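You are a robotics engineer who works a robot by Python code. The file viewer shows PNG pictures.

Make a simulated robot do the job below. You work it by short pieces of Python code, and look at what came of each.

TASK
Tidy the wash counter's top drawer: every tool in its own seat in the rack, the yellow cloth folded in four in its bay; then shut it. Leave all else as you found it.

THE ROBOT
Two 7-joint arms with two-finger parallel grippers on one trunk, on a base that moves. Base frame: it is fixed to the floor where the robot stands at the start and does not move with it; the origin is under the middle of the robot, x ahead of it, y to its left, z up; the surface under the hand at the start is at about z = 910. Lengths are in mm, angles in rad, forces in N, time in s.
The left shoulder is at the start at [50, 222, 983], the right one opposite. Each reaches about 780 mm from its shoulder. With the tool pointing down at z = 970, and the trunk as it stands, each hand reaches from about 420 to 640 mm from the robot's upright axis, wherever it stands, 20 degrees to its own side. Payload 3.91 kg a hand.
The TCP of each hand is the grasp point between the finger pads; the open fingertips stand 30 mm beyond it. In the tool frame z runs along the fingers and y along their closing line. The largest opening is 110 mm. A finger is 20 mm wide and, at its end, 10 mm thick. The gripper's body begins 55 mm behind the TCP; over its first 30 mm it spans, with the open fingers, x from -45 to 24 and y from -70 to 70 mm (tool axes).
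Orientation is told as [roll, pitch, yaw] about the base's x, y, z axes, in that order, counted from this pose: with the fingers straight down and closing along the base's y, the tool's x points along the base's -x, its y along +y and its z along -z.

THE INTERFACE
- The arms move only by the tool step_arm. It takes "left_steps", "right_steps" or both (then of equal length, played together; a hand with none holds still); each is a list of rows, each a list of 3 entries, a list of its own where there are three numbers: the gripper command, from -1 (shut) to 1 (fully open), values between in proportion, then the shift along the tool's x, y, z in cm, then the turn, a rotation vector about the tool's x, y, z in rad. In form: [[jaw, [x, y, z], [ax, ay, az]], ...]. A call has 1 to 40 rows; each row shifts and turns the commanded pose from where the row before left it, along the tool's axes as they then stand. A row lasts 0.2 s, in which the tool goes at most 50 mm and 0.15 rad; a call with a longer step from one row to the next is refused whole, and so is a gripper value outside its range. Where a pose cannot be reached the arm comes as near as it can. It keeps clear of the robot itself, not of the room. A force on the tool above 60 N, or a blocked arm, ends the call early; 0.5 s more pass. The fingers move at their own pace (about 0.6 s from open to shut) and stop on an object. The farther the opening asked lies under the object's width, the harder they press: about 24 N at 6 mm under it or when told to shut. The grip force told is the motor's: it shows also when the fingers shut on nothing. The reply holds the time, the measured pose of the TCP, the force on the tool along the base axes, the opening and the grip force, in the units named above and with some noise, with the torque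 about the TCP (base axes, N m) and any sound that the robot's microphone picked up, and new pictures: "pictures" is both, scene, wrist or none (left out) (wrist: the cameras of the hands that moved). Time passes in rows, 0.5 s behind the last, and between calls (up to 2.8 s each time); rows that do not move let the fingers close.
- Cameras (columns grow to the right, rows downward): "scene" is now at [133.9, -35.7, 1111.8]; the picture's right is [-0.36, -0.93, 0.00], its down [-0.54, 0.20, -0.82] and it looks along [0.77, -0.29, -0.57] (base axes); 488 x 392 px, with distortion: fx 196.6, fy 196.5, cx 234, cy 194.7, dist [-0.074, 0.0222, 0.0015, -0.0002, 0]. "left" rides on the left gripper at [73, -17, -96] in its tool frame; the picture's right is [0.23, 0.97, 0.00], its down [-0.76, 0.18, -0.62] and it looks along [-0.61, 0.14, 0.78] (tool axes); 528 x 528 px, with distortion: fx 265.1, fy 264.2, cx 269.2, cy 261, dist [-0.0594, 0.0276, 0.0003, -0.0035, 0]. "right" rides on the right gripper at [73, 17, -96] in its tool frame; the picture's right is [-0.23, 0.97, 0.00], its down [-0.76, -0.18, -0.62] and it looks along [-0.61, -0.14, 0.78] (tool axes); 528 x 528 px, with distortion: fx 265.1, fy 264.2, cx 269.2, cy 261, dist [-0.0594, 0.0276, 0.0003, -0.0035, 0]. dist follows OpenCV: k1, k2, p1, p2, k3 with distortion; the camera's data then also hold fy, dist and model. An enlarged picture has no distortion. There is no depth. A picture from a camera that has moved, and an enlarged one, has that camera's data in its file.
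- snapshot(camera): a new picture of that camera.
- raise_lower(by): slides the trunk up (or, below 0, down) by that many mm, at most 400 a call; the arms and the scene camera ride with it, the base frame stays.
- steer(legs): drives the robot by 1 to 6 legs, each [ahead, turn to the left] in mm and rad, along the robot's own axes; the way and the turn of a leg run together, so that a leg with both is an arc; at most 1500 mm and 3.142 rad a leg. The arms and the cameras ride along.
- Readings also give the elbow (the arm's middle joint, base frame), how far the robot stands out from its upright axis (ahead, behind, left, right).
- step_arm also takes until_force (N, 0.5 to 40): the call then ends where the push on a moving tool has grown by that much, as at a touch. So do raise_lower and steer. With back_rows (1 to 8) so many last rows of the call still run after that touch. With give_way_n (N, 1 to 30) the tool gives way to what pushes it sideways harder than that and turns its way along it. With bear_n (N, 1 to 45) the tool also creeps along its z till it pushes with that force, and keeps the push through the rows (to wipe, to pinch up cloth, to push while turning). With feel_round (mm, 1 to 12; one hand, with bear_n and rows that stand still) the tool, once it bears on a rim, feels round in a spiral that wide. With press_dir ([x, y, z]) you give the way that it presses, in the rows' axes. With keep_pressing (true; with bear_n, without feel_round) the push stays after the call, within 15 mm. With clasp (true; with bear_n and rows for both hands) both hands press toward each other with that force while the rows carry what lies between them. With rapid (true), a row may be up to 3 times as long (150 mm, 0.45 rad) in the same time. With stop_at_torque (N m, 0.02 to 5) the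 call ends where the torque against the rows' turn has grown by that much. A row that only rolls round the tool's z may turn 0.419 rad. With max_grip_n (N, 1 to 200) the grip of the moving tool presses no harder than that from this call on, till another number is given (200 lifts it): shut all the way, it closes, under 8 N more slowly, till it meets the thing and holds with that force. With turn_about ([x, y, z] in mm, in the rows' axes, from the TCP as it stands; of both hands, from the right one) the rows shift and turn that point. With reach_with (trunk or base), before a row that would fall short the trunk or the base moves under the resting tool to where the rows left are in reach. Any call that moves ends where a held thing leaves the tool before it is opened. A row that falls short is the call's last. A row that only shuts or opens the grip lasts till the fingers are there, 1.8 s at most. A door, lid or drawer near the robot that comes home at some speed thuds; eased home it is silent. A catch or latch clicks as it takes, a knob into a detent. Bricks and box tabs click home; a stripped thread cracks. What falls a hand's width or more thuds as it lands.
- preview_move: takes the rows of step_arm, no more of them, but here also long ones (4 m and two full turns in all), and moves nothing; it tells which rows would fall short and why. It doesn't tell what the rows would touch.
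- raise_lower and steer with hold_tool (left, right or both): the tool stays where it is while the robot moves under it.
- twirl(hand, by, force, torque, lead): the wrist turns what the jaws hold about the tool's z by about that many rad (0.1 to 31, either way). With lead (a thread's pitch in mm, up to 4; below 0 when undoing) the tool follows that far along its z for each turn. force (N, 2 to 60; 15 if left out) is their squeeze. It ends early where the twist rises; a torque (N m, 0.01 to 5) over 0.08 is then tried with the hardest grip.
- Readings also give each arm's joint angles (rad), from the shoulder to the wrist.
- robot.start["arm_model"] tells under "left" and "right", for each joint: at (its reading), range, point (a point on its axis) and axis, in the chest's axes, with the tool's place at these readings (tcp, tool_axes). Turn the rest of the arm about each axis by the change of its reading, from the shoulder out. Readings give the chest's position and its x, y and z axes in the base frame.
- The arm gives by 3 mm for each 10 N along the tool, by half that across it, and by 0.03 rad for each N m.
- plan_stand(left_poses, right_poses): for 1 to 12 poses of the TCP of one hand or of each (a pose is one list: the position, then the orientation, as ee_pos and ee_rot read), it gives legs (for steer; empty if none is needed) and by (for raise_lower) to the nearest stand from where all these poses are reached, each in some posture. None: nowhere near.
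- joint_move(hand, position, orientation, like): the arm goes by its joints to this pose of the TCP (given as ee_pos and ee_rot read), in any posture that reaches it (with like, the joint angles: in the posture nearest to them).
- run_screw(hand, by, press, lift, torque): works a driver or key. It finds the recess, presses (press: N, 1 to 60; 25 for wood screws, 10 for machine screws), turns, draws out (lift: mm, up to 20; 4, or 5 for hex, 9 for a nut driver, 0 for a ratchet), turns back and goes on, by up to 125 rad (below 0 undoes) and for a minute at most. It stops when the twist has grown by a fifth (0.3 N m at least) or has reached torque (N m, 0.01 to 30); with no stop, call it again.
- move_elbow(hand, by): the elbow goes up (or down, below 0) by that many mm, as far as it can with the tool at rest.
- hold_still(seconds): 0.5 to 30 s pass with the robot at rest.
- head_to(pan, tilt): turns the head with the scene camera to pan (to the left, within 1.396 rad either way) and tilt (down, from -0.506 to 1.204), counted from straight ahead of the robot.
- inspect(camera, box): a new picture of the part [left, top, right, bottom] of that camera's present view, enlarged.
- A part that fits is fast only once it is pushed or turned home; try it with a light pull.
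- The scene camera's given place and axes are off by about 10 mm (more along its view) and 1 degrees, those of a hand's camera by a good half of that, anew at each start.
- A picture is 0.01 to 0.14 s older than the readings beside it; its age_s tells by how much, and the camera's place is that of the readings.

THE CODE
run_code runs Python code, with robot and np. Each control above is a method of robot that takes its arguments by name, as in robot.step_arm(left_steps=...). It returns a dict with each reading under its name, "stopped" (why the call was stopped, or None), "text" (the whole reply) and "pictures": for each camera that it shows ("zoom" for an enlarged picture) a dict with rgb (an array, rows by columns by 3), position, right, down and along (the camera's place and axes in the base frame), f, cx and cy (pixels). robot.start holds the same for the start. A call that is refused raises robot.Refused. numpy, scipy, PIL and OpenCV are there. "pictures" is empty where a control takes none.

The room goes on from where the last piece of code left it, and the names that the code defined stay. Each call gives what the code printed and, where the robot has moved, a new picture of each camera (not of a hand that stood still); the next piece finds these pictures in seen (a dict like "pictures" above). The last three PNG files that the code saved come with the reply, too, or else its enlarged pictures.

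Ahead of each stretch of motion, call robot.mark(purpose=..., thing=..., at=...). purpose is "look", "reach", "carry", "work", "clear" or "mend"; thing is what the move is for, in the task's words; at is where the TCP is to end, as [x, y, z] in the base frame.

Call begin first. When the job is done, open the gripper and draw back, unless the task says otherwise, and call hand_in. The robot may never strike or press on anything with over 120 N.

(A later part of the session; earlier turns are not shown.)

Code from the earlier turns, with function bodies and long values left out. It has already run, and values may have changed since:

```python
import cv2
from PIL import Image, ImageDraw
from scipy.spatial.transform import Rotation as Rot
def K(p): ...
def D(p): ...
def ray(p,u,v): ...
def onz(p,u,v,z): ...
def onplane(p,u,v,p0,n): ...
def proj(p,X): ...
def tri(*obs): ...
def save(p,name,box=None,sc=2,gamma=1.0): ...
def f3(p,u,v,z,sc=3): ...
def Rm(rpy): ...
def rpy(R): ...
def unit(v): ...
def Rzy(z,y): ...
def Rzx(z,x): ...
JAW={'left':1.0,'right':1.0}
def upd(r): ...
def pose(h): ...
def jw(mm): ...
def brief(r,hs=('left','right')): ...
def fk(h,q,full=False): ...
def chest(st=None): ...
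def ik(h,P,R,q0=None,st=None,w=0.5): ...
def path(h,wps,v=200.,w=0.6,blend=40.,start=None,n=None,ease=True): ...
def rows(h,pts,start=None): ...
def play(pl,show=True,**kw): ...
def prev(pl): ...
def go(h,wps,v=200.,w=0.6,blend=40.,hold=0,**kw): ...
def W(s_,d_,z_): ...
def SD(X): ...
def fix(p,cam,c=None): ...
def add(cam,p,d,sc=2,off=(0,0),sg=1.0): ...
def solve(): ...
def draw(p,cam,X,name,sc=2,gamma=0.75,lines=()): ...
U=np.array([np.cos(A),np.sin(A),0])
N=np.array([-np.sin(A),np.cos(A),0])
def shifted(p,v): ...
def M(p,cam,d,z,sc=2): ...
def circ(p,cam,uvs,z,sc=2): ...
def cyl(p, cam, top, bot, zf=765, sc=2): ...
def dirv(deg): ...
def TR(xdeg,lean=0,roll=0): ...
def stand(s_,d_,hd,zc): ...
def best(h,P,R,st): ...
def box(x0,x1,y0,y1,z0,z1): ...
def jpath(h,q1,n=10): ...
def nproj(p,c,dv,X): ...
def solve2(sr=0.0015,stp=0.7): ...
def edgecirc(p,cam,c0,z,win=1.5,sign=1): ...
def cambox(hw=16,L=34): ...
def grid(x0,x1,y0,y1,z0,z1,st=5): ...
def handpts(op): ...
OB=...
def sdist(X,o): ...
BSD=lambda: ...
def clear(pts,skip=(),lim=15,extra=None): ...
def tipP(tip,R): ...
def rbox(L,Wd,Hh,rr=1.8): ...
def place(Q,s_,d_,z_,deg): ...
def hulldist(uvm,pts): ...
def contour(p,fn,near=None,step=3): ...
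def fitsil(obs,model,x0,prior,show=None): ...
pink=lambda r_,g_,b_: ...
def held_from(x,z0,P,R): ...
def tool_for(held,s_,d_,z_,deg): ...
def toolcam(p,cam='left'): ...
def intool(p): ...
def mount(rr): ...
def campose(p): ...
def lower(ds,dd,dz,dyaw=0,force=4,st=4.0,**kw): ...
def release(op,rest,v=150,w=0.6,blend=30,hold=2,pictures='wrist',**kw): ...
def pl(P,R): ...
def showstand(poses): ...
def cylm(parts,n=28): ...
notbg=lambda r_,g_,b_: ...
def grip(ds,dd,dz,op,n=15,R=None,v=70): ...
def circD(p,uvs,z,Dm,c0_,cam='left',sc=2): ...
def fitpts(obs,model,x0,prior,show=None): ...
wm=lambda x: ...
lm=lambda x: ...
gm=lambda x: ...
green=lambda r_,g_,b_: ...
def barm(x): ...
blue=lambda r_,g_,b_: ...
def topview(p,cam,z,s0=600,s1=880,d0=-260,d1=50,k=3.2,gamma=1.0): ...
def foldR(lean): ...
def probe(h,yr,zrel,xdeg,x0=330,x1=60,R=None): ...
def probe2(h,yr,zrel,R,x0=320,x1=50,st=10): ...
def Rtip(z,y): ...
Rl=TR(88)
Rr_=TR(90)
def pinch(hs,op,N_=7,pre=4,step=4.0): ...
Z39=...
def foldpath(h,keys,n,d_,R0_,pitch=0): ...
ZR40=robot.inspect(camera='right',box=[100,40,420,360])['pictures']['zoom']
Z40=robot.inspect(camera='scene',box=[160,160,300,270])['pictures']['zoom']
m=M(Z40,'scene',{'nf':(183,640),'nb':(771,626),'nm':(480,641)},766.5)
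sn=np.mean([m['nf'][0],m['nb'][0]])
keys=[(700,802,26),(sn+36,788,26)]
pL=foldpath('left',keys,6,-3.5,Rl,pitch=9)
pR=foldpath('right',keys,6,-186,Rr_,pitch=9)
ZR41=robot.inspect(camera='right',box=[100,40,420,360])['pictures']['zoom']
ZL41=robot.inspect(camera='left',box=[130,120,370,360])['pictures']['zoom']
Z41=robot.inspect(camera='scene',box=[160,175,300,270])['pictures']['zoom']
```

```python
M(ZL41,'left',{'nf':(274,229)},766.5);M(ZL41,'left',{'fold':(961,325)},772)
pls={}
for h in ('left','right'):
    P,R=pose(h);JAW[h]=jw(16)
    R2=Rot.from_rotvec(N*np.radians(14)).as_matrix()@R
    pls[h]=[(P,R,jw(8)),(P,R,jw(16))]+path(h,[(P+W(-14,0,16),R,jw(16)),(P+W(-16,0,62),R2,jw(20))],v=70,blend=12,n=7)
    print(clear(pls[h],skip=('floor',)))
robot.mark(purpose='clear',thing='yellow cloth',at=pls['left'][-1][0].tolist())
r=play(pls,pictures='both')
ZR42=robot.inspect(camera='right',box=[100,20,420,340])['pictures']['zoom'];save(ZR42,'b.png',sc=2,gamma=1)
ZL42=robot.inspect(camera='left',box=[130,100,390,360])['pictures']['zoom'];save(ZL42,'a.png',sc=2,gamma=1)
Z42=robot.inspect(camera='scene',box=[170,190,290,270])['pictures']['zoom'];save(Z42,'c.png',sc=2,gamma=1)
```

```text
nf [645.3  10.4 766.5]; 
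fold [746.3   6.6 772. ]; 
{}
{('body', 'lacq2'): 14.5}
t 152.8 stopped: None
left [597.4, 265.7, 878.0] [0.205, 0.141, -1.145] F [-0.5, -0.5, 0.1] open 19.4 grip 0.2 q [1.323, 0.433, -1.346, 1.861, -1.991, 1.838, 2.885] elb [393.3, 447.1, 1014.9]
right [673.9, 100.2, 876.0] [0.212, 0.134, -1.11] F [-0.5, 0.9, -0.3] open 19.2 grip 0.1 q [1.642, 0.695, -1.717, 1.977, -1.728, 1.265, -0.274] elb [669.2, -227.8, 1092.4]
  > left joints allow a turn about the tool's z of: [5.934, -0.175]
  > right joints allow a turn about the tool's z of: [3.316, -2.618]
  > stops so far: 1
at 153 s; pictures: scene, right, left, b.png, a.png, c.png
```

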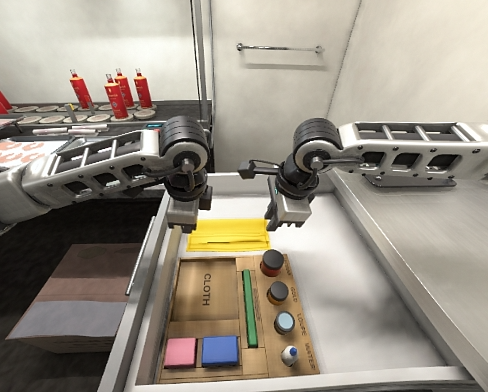

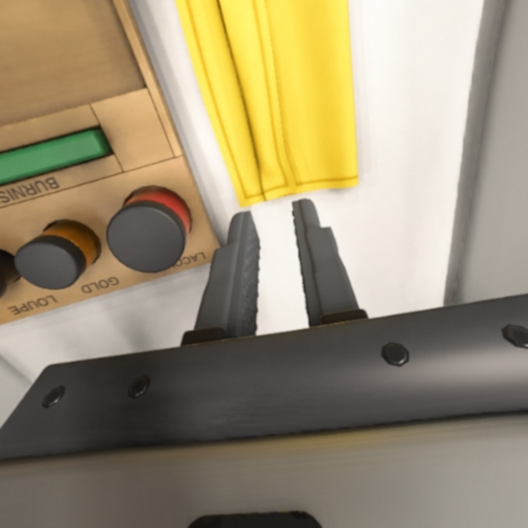

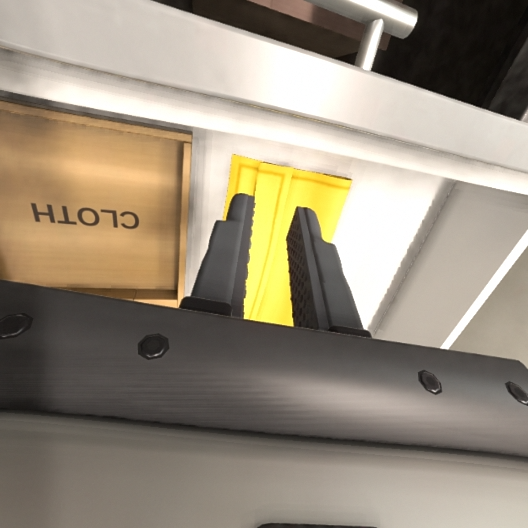

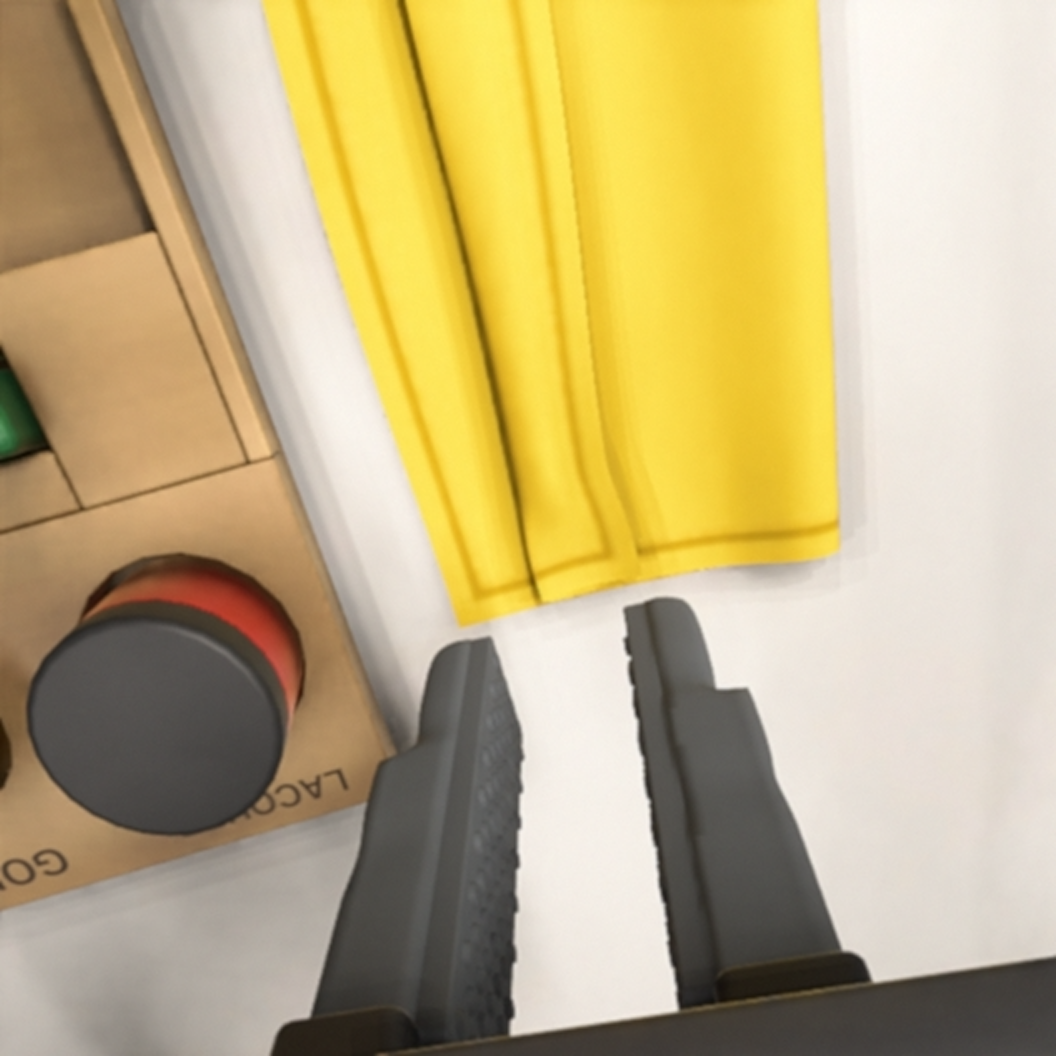

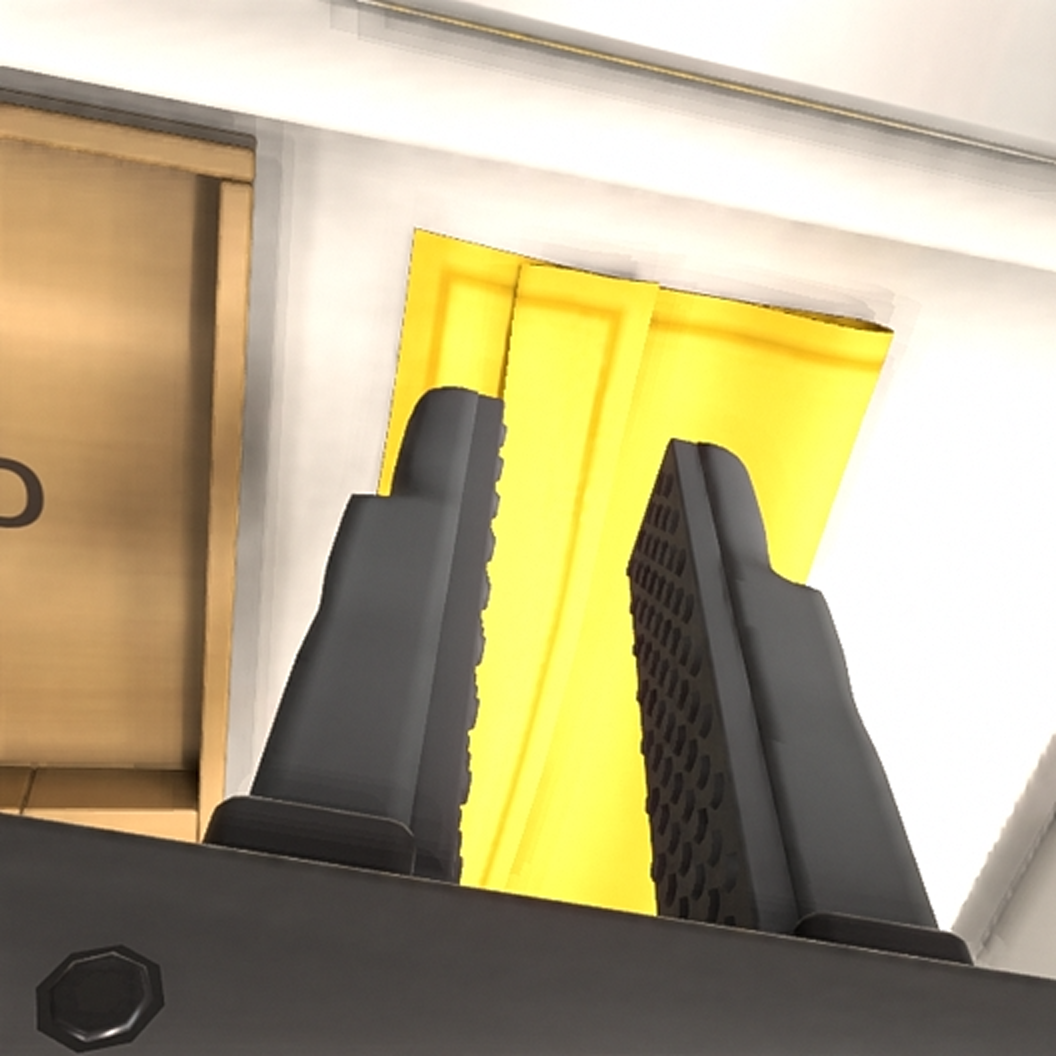

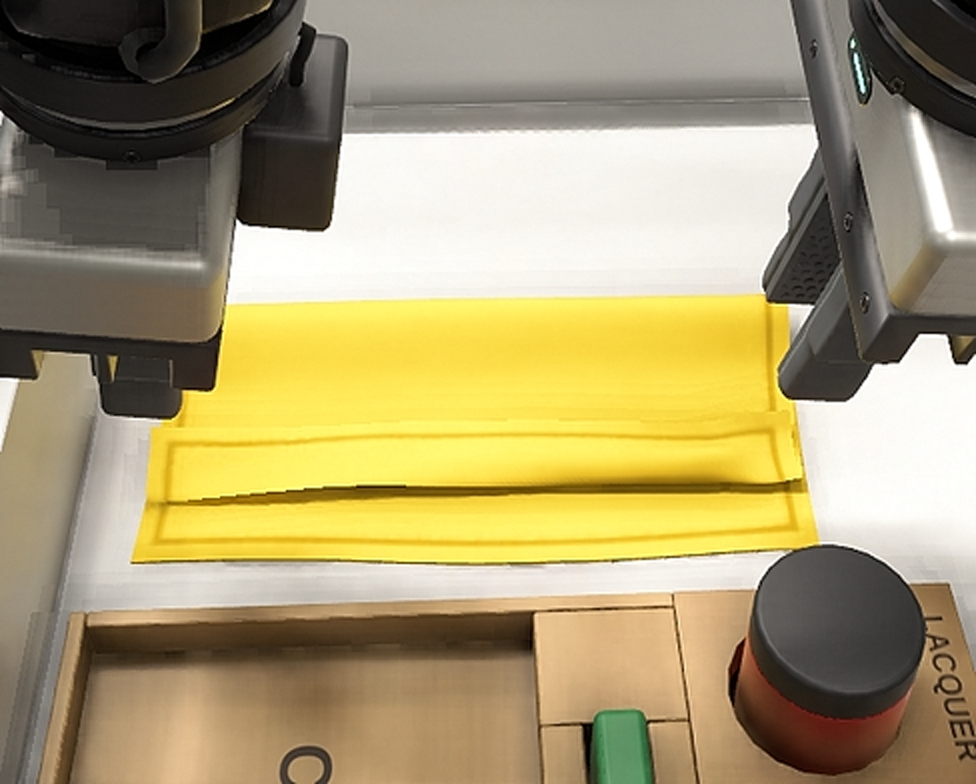

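```python
Za=robot.inspect(camera='left',box=[240,140,310,200])['pictures']['zoom'];save(Za,'a.png',sc=2,gamma=2.2)
Zb_=robot.inspect(camera='right',box=[235,150,325,225])['pictures']['zoom'];save(Zb_,'b.png',sc=2,gamma=2.2)
Zc_=robot.inspect(camera='scene',box=[183,212,275,260])['pictures']['zoom']
Image.fromarray(np.concatenate([cv2.resize((255*(Zc_['rgb']/255.)**2.2).astype(np.uint8),(1050,int(1050*Zc_['rgb'].shape[0]/Zc_['rgb'].shape[1])),interpolation=cv2.INTER_CUBIC),topview(Zc_,'scene',770,610,770,-230,32.5,4,2.0)],0)).save('c.png')
```

```text
at 153 s; pictures: a.png, b.png, c.png
```

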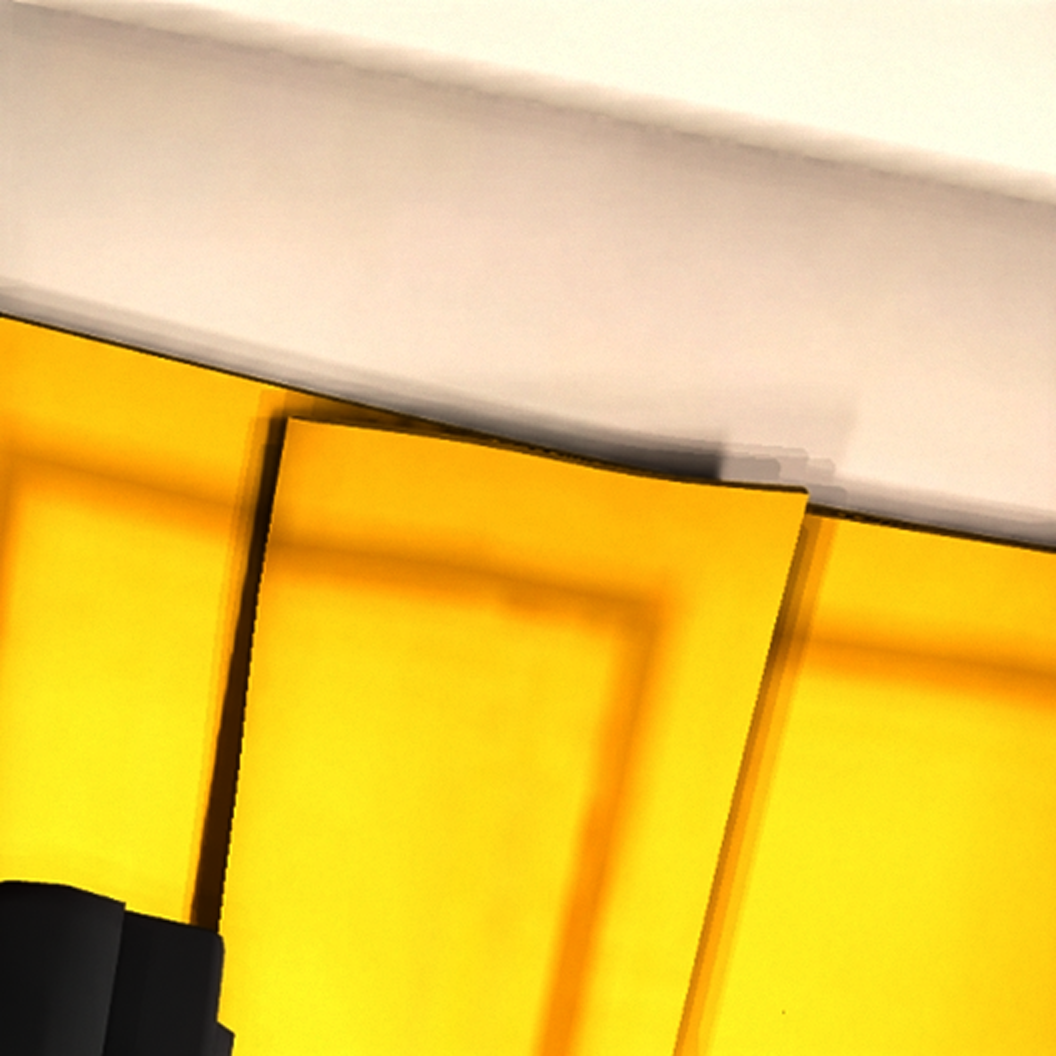

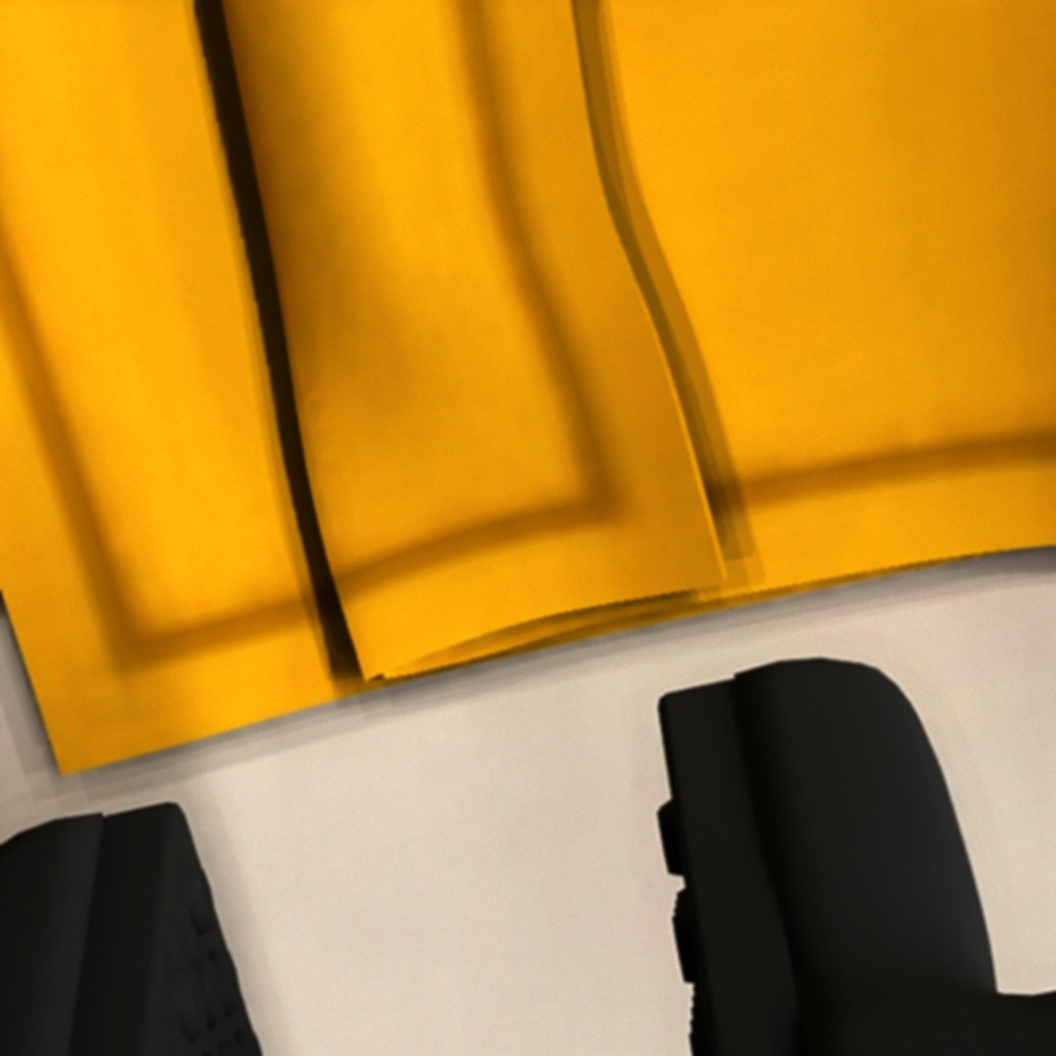

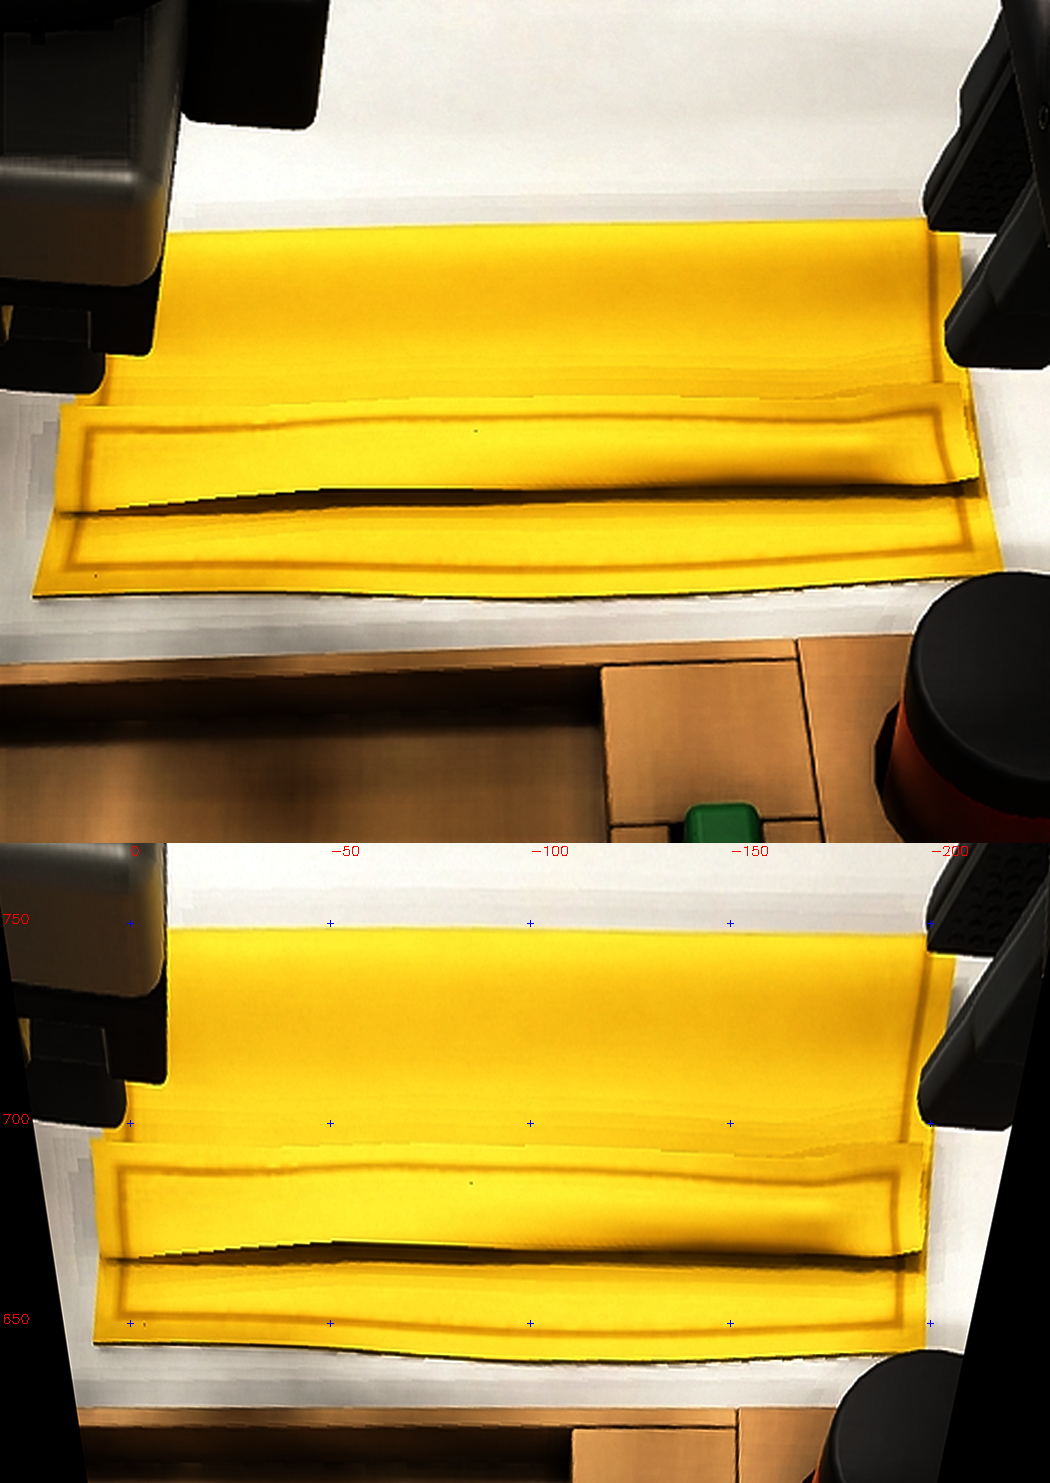

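```python
pls={'left':path('left',[(tipP(W(722,-5,800),Rl),Rl,jw(22)),(tipP(W(727,-5,777),Rl),Rl,jw(22))],v=90,blend=15,n=8),
     'right':path('right',[(tipP(W(721,-186,800),Rr_),Rr_,jw(22)),(tipP(W(726,-186,777),Rr_),Rr_,jw(22))],v=90,blend=15,n=8)}
print([clear(v,skip=('floor',)) for v in pls.values()])
robot.mark(purpose='mend',thing='yellow cloth, turned-back hem',at=W(727,-5,800).tolist())
r=play(pls,pictures='none');print(SD(pose('left')[0]),SD(pose('right')[0]))
if r['stopped'] is None:
    r=pinch(('left','right'),22,pre=5,step=3.7)
    print(SD(pose('left')[0]),SD(pose('right')[0]))
    ZR43=robot.inspect(camera='right',box=[120,60,400,340])['pictures']['zoom'];save(ZR43,'b.png',sc=2,gamma=1.8)
    Z43=robot.inspect(camera='scene',box=[170,190,290,270])['pictures']['zoom'];save(Z43,'c.png',sc=2,gamma=1.8)
```

```text
[{}, {}]
t 154.8 stopped: None
left [661.2, 298.9, 807.1] [-0.001, 0.0, -1.172] F [-0.1, -0.2, -0.3] open 22.3 grip 0.1 q [1.234, 0.347, -1.321, 1.346, -1.908, 1.623, 2.487] elb [402.4, 427.6, 990.7]
right [736.0, 132.9, 808.3] [0.0, -0.003, -1.135] F [0.4, 0.6, 0.0] open 21.5 grip 0.1 q [1.517, 0.405, -1.761, 1.382, -1.583, 1.356, -0.593] elb [673.0, -140.2, 1061.0]
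  > left joints allow a turn about the tool's z of: [5.411, -0.524]
  > right joints allow a turn about the tool's z of: [3.491, -2.269]
  > stops so far: 1
[725.6  -4.7 807.1] [ 724.2 -186.7  808.3]
t 163.4 stopped: None
left [661.9, 298.4, 799.5] [0.002, -0.008, -1.181] F [-0.2, -1.6, 7.7] open 1.7 grip 23.7 q [1.22, 0.347, -1.325, 1.337, -1.913, 1.602, 2.473] elb [400.2, 424.1, 981.5]
right [735.8, 133.7, 799.7] [0.005, 0.001, -1.137] F [-0.5, 1.0, 7.2] open 4.2 grip 2.7 q [1.501, 0.403, -1.765, 1.375, -1.595, 1.339, -0.593] elb [672.4, -141.0, 1055.2]
  > left joints allow a turn about the tool's z of: [5.411, -0.524]
  > right joints allow a turn about the tool's z of: [3.491, -2.269]
  > stops so far: 1
[726.   -5.4 799.5] [ 724.4 -185.9  799.7]
at 163 s; pictures: scene, right, left, b.png, c.png
```

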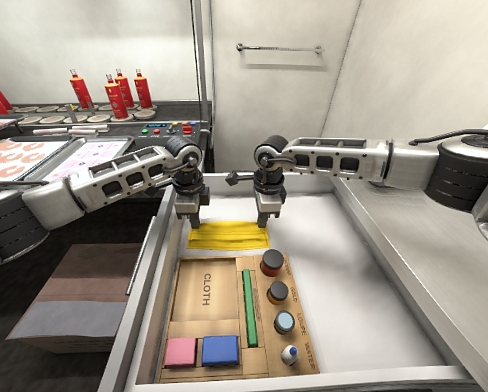

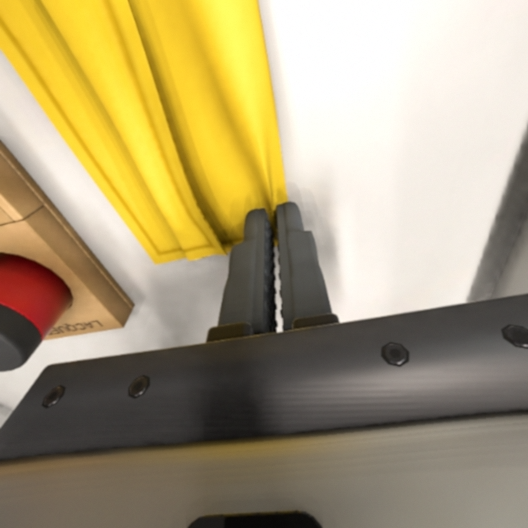

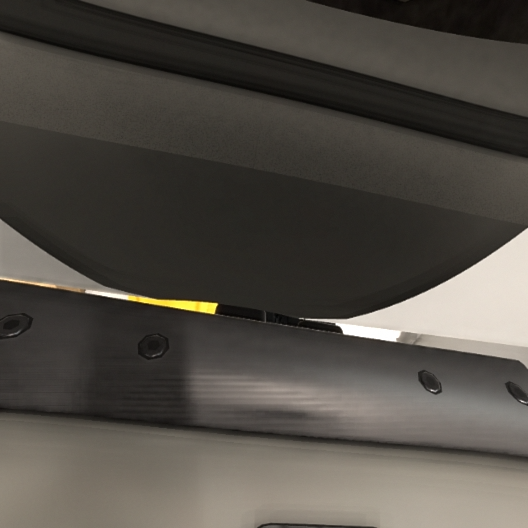

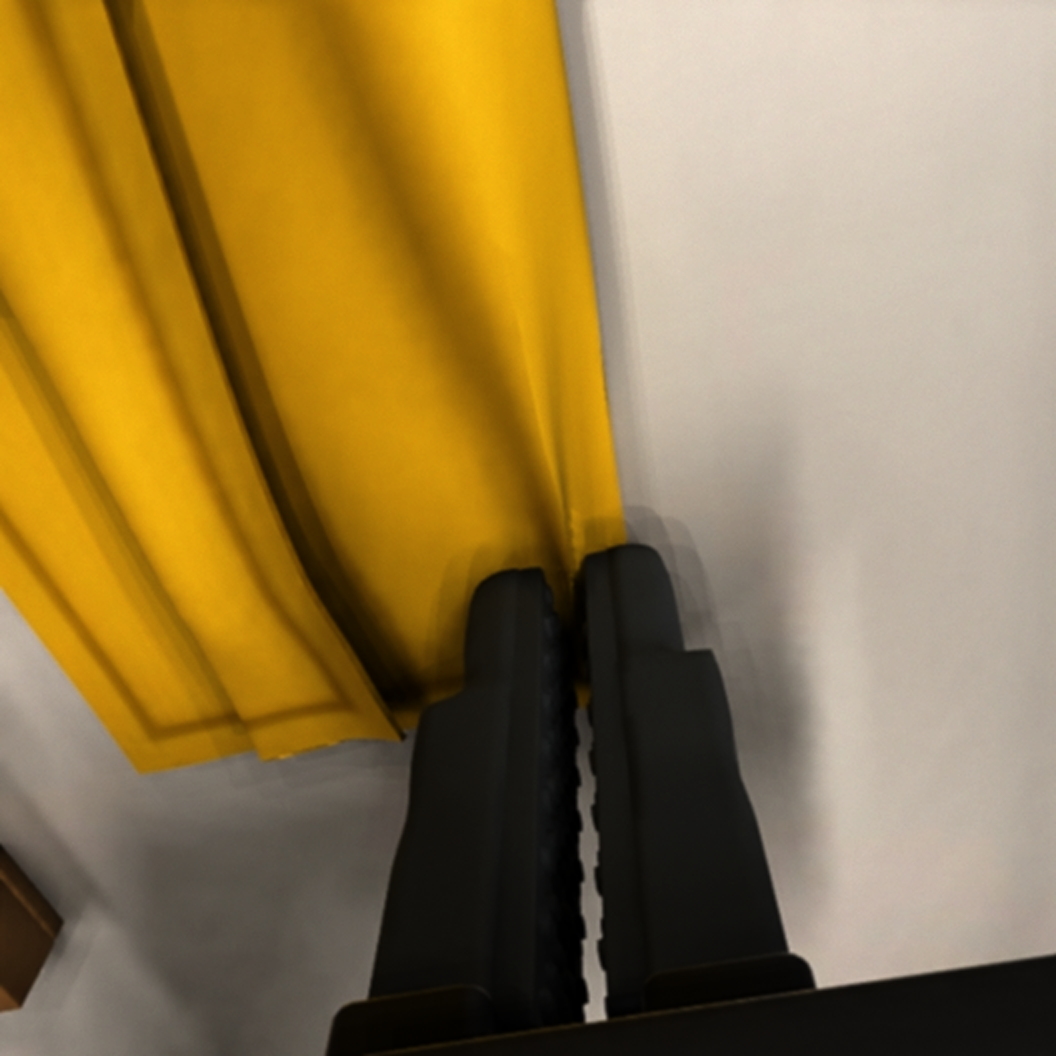

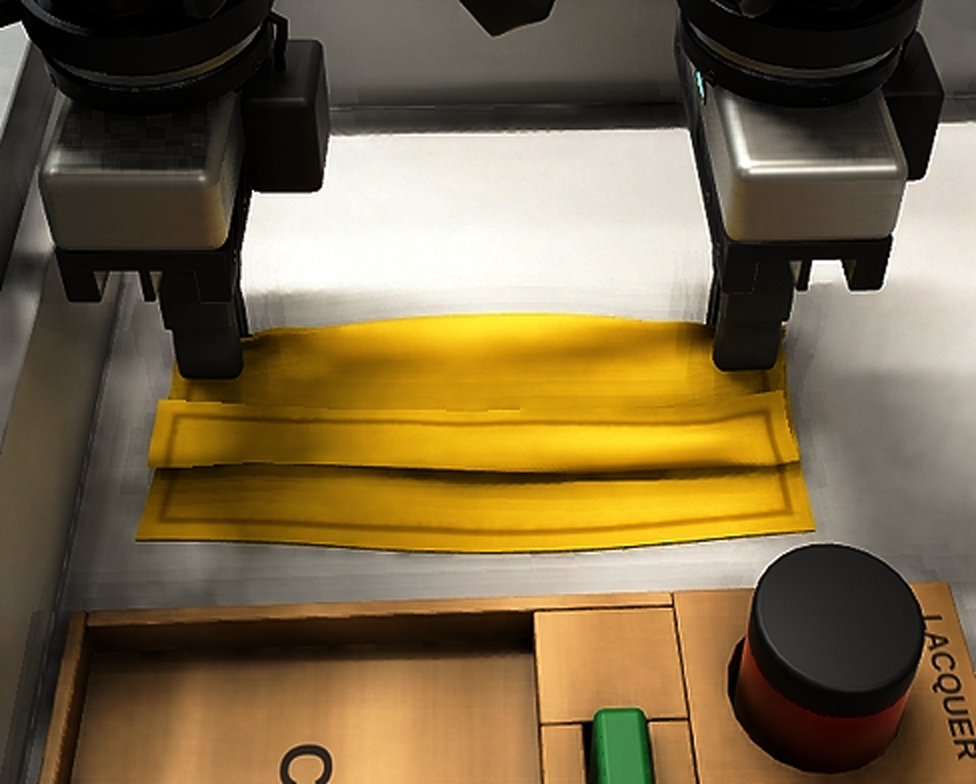

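```python
pls={}
for h in ('left','right'):
    P,R=pose(h);pls[h]=[(P,R,-1.0)]*2+path(h,[(P+W(-12,0,25),R,-1.0)],v=50)
robot.mark(purpose='mend',thing='yellow cloth, turned-back hem',at=W(690,-5,885).tolist())
r=play(pls,pictures='both')
ZR44=robot.inspect(camera='right',box=[120,60,400,340])['pictures']['zoom'];save(ZR44,'b.png',sc=2,gamma=1.8)
ZL44=robot.inspect(camera='left',box=[170,130,370,330])['pictures']['zoom'];save(ZL44,'a.png',sc=2,gamma=1.8)
Z44=robot.inspect(camera='scene',box=[170,190,290,270])['pictures']['zoom'];save(Z44,'c.png',sc=2,gamma=1.8)
```

```text
t 165.3 stopped: None
left [650.8, 293.7, 821.8] [-0.001, -0.008, -1.179] F [0.2, -0.8, -1.0] open 1.7 grip 24.3 q [1.243, 0.377, -1.307, 1.428, -1.888, 1.655, 2.529] elb [398.4, 434.2, 990.8]
right [726.9, 128.7, 822.3] [0.003, 0.0, -1.137] F [-0.1, 0.2, 0.3] open 4.0 grip 2.2 q [1.541, 0.44, -1.749, 1.459, -1.58, 1.375, -0.552] elb [673.5, -148.3, 1067.1]
  > left joints allow a turn about the tool's z of: [5.585, -0.698]
  > right joints allow a turn about the tool's z of: [3.491, -2.443]
  > stops so far: 1
at 165 s; pictures: scene, right, left, b.png, a.png, c.png
```

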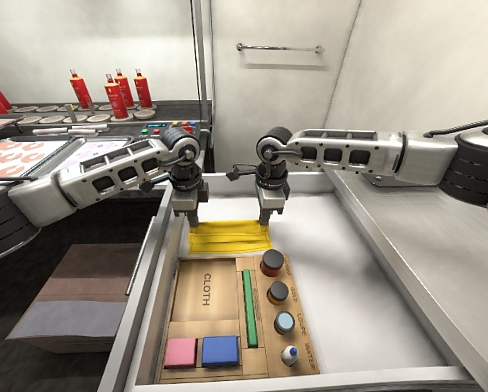

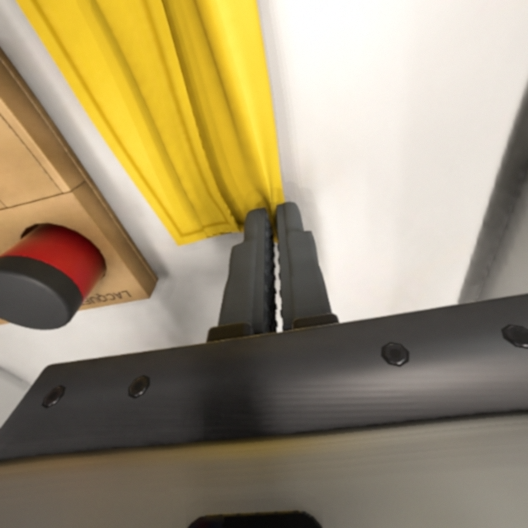

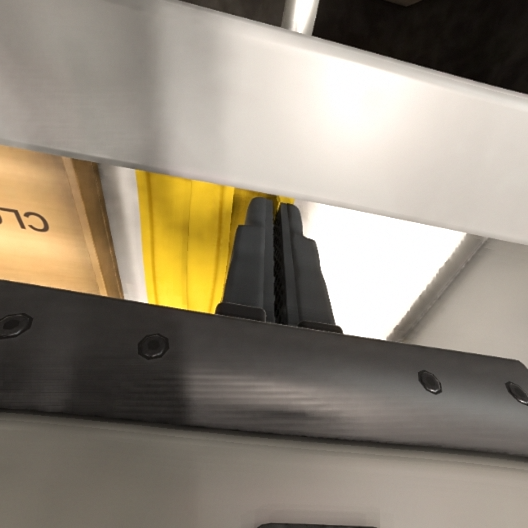

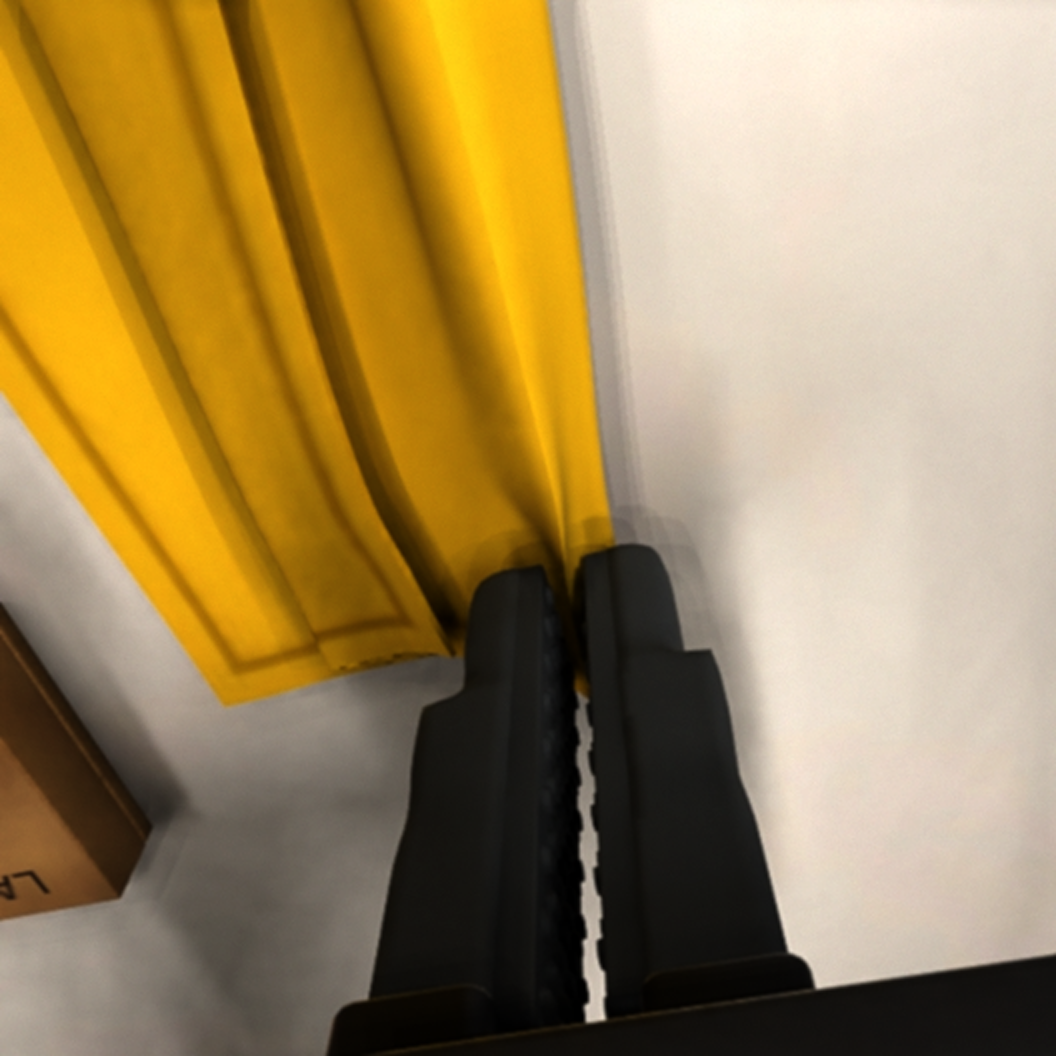

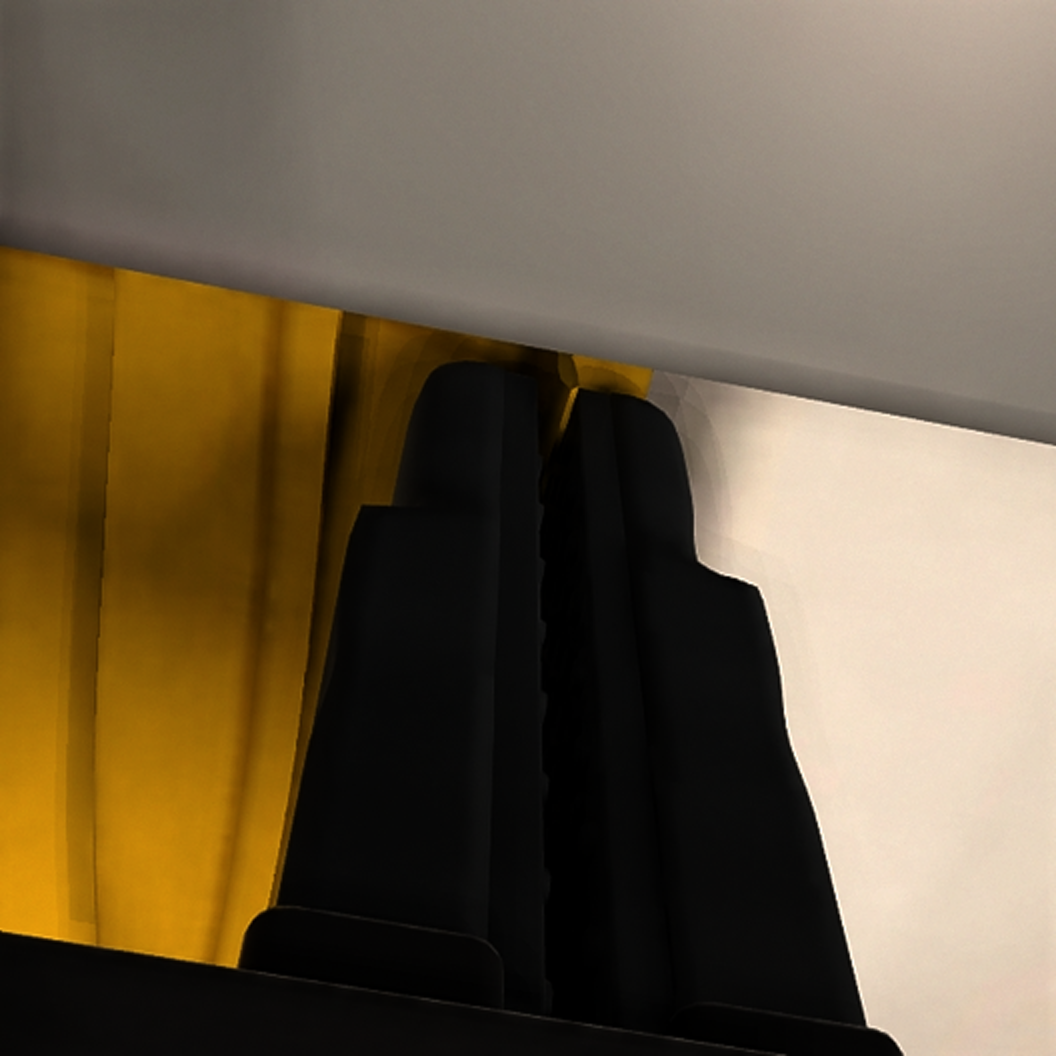

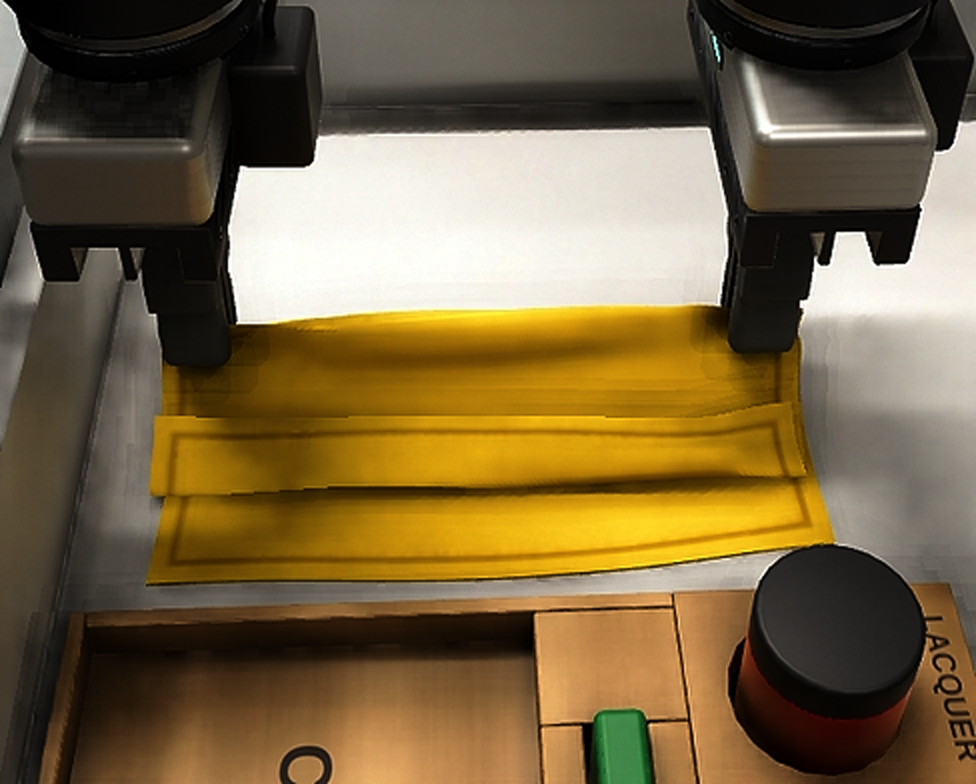

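```python
import inspect as _i
print(JAW)
for h in ['left','right']:
    P,R=pose(h); print(h, SD(P).round(1), R.round(2).tolist())
z=robot.inspect(camera='scene',box=[170,190,290,270])
save(z['pictures']['zoom'],'z.png',None,1,1.8) if False else None
print(OB)
```

```text
{'left': -1.0, 'right': -1.0}
left [714.   -5.  821.8] [[-0.38, 0.92, 0.0], [0.92, 0.38, -0.01], [-0.01, -0.0, -1.0]]
right [ 714.2 -186.7  822.3] [[-0.42, 0.91, 0.0], [0.91, 0.42, 0.0], [0.0, 0.0, -1.0]]
{'counter': ('b', -900, 925, -1000, -375, 874, 910), 'near': ('b', 380, 392, -470, 45, 740, 841), 'far': ('b', 859, 873, -470, 45, 740, 841), 'frontin': ('b', 380, 877, 29, 45, 740, 841), 'front': ('b', 351, 908, 44, 64, 734, 873), 'rack': ('b', 402, 618, -229, 20, 760, 786.5), 'floor': ('b', 380, 877, -470, 45, 750, 765.5), 'lacq2': ('c', 587, -185, 22, 821), 'rubber': ('b', 420, 458, -37, 10, 770, 801), 'water2': ('c', 425.8, -185, 10, 815), 'nozzle2': ('c', 425.8, -185, 4.5, 839), 'loupe2': ('c', 471.9, -185, 16, 814), 'gold2': ('c', 524.9, -185, 17, 816), 'burn2': ('b', 443, 578, -137, -123, 770, 797), 'felt2': ('b', 421, 458, -105, -48, 770, 802)}
at 165 s; pictures: 330_zoom.png
```

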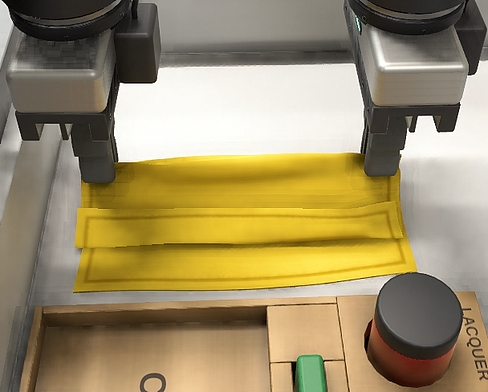

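```python
a=robot.snapshot(camera='left'); b=robot.snapshot(camera='right')
save(a['pictures']['left'],'l.png',None,2,1.3); save(b['pictures']['right'],'r.png',None,2,1.3)
print(a['text'][:1500])
```

```text
taken
at 165 s; pictures: l.png, r.png
```

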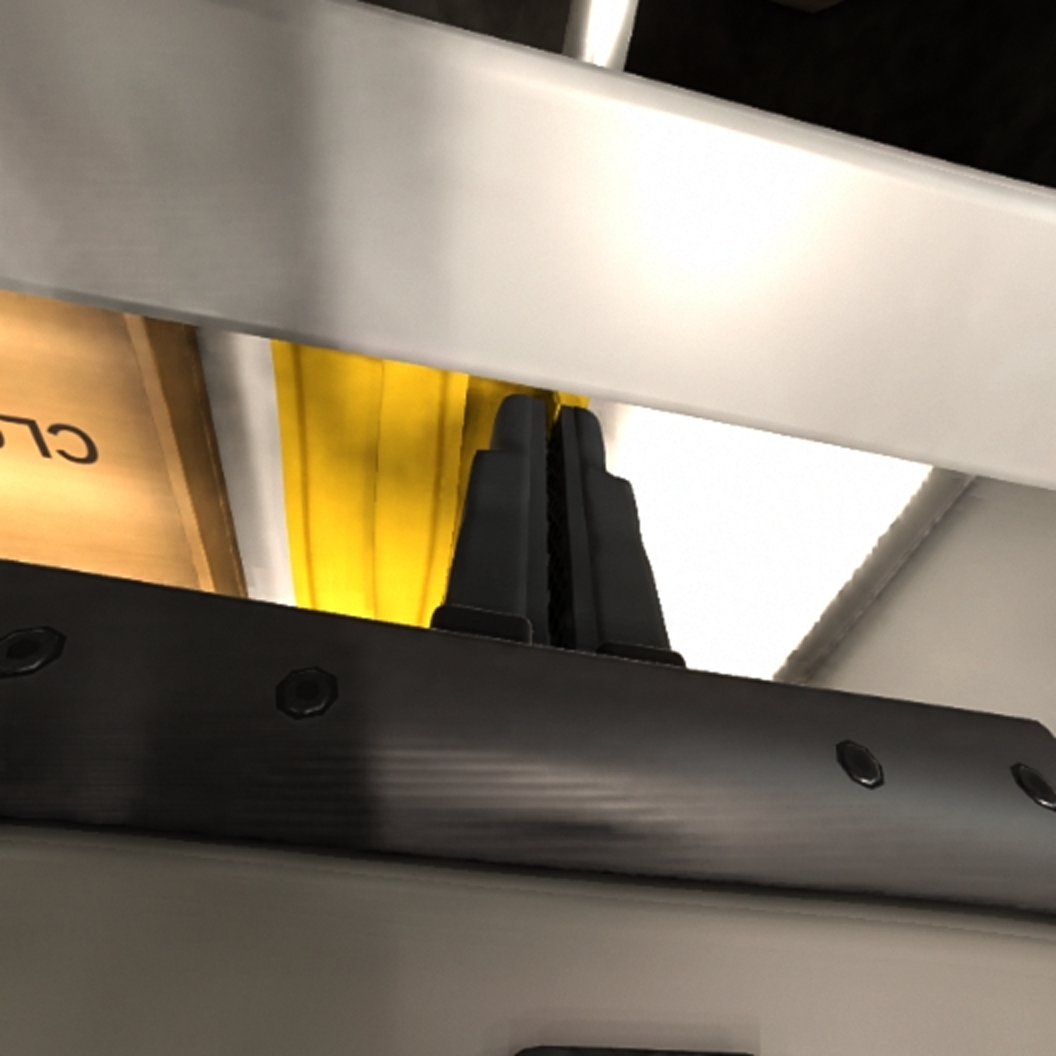

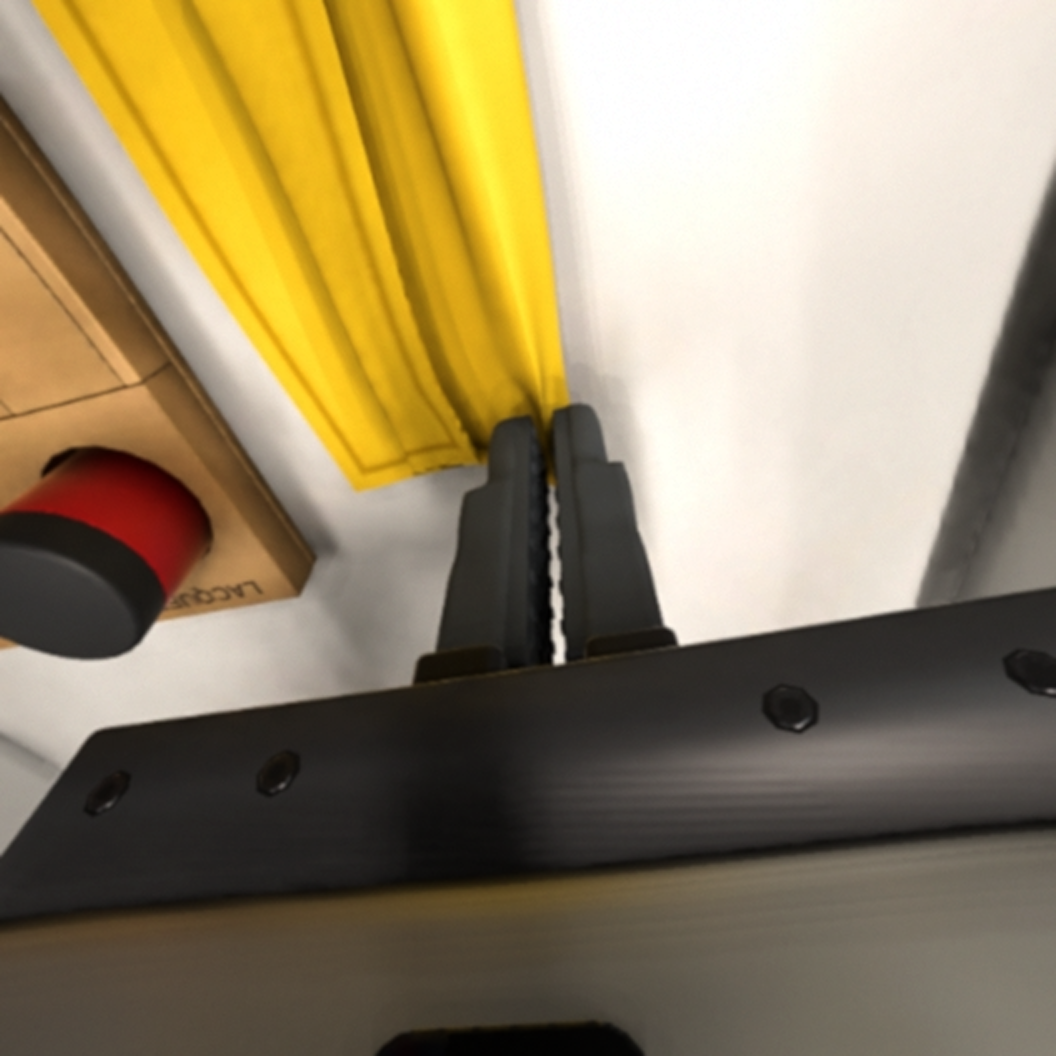

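```python
robot.mark(purpose='mend',thing='yellow cloth',at=W(705,-5,888).tolist())
PL,RL=pose('left'); PR,RR=pose('right')
n=9
pl=path('left',[(W(705,-5,888),Rl,-1)],v=60,n=n)
pr=path('right',[(W(705,-187,888),Rr_,-1)],v=60,n=n)
print(len(pl),len(pr))
prev({'left':pl,'right':pr})
r=play({'left':pl,'right':pr},max_grip_n=200,pictures='both')
z=robot.inspect(camera='scene',box=[170,170,290,270])
save(z['pictures']['zoom'],'z.png',None,2,1.6)
```

```text
9 9
9 rows: every row is in reach
t 167.4 stopped: None
left [642.5, 290.2, 887.8] [-0.001, 0.003, -1.173] F [-0.6, -0.7, -0.2] open 1.7 grip 23.4 q [1.342, 0.387, -1.248, 1.501, -1.805, 1.787, 2.594] elb [403.7, 436.5, 1021.7]
right [717.6, 125.1, 886.0] [-0.006, 0.0, -1.144] F [-0.2, -0.8, -0.8] open 4.0 grip 2.7 q [1.648, 0.464, -1.686, 1.52, -1.494, 1.497, -0.518] elb [673.8, -157.6, 1100.2]
  > left joints allow a turn about the tool's z of: [5.585, -0.349]
  > right joints allow a turn about the tool's z of: [3.491, -2.443]
  > stops so far: 1
at 168 s; pictures: scene, right, left, z.png
```

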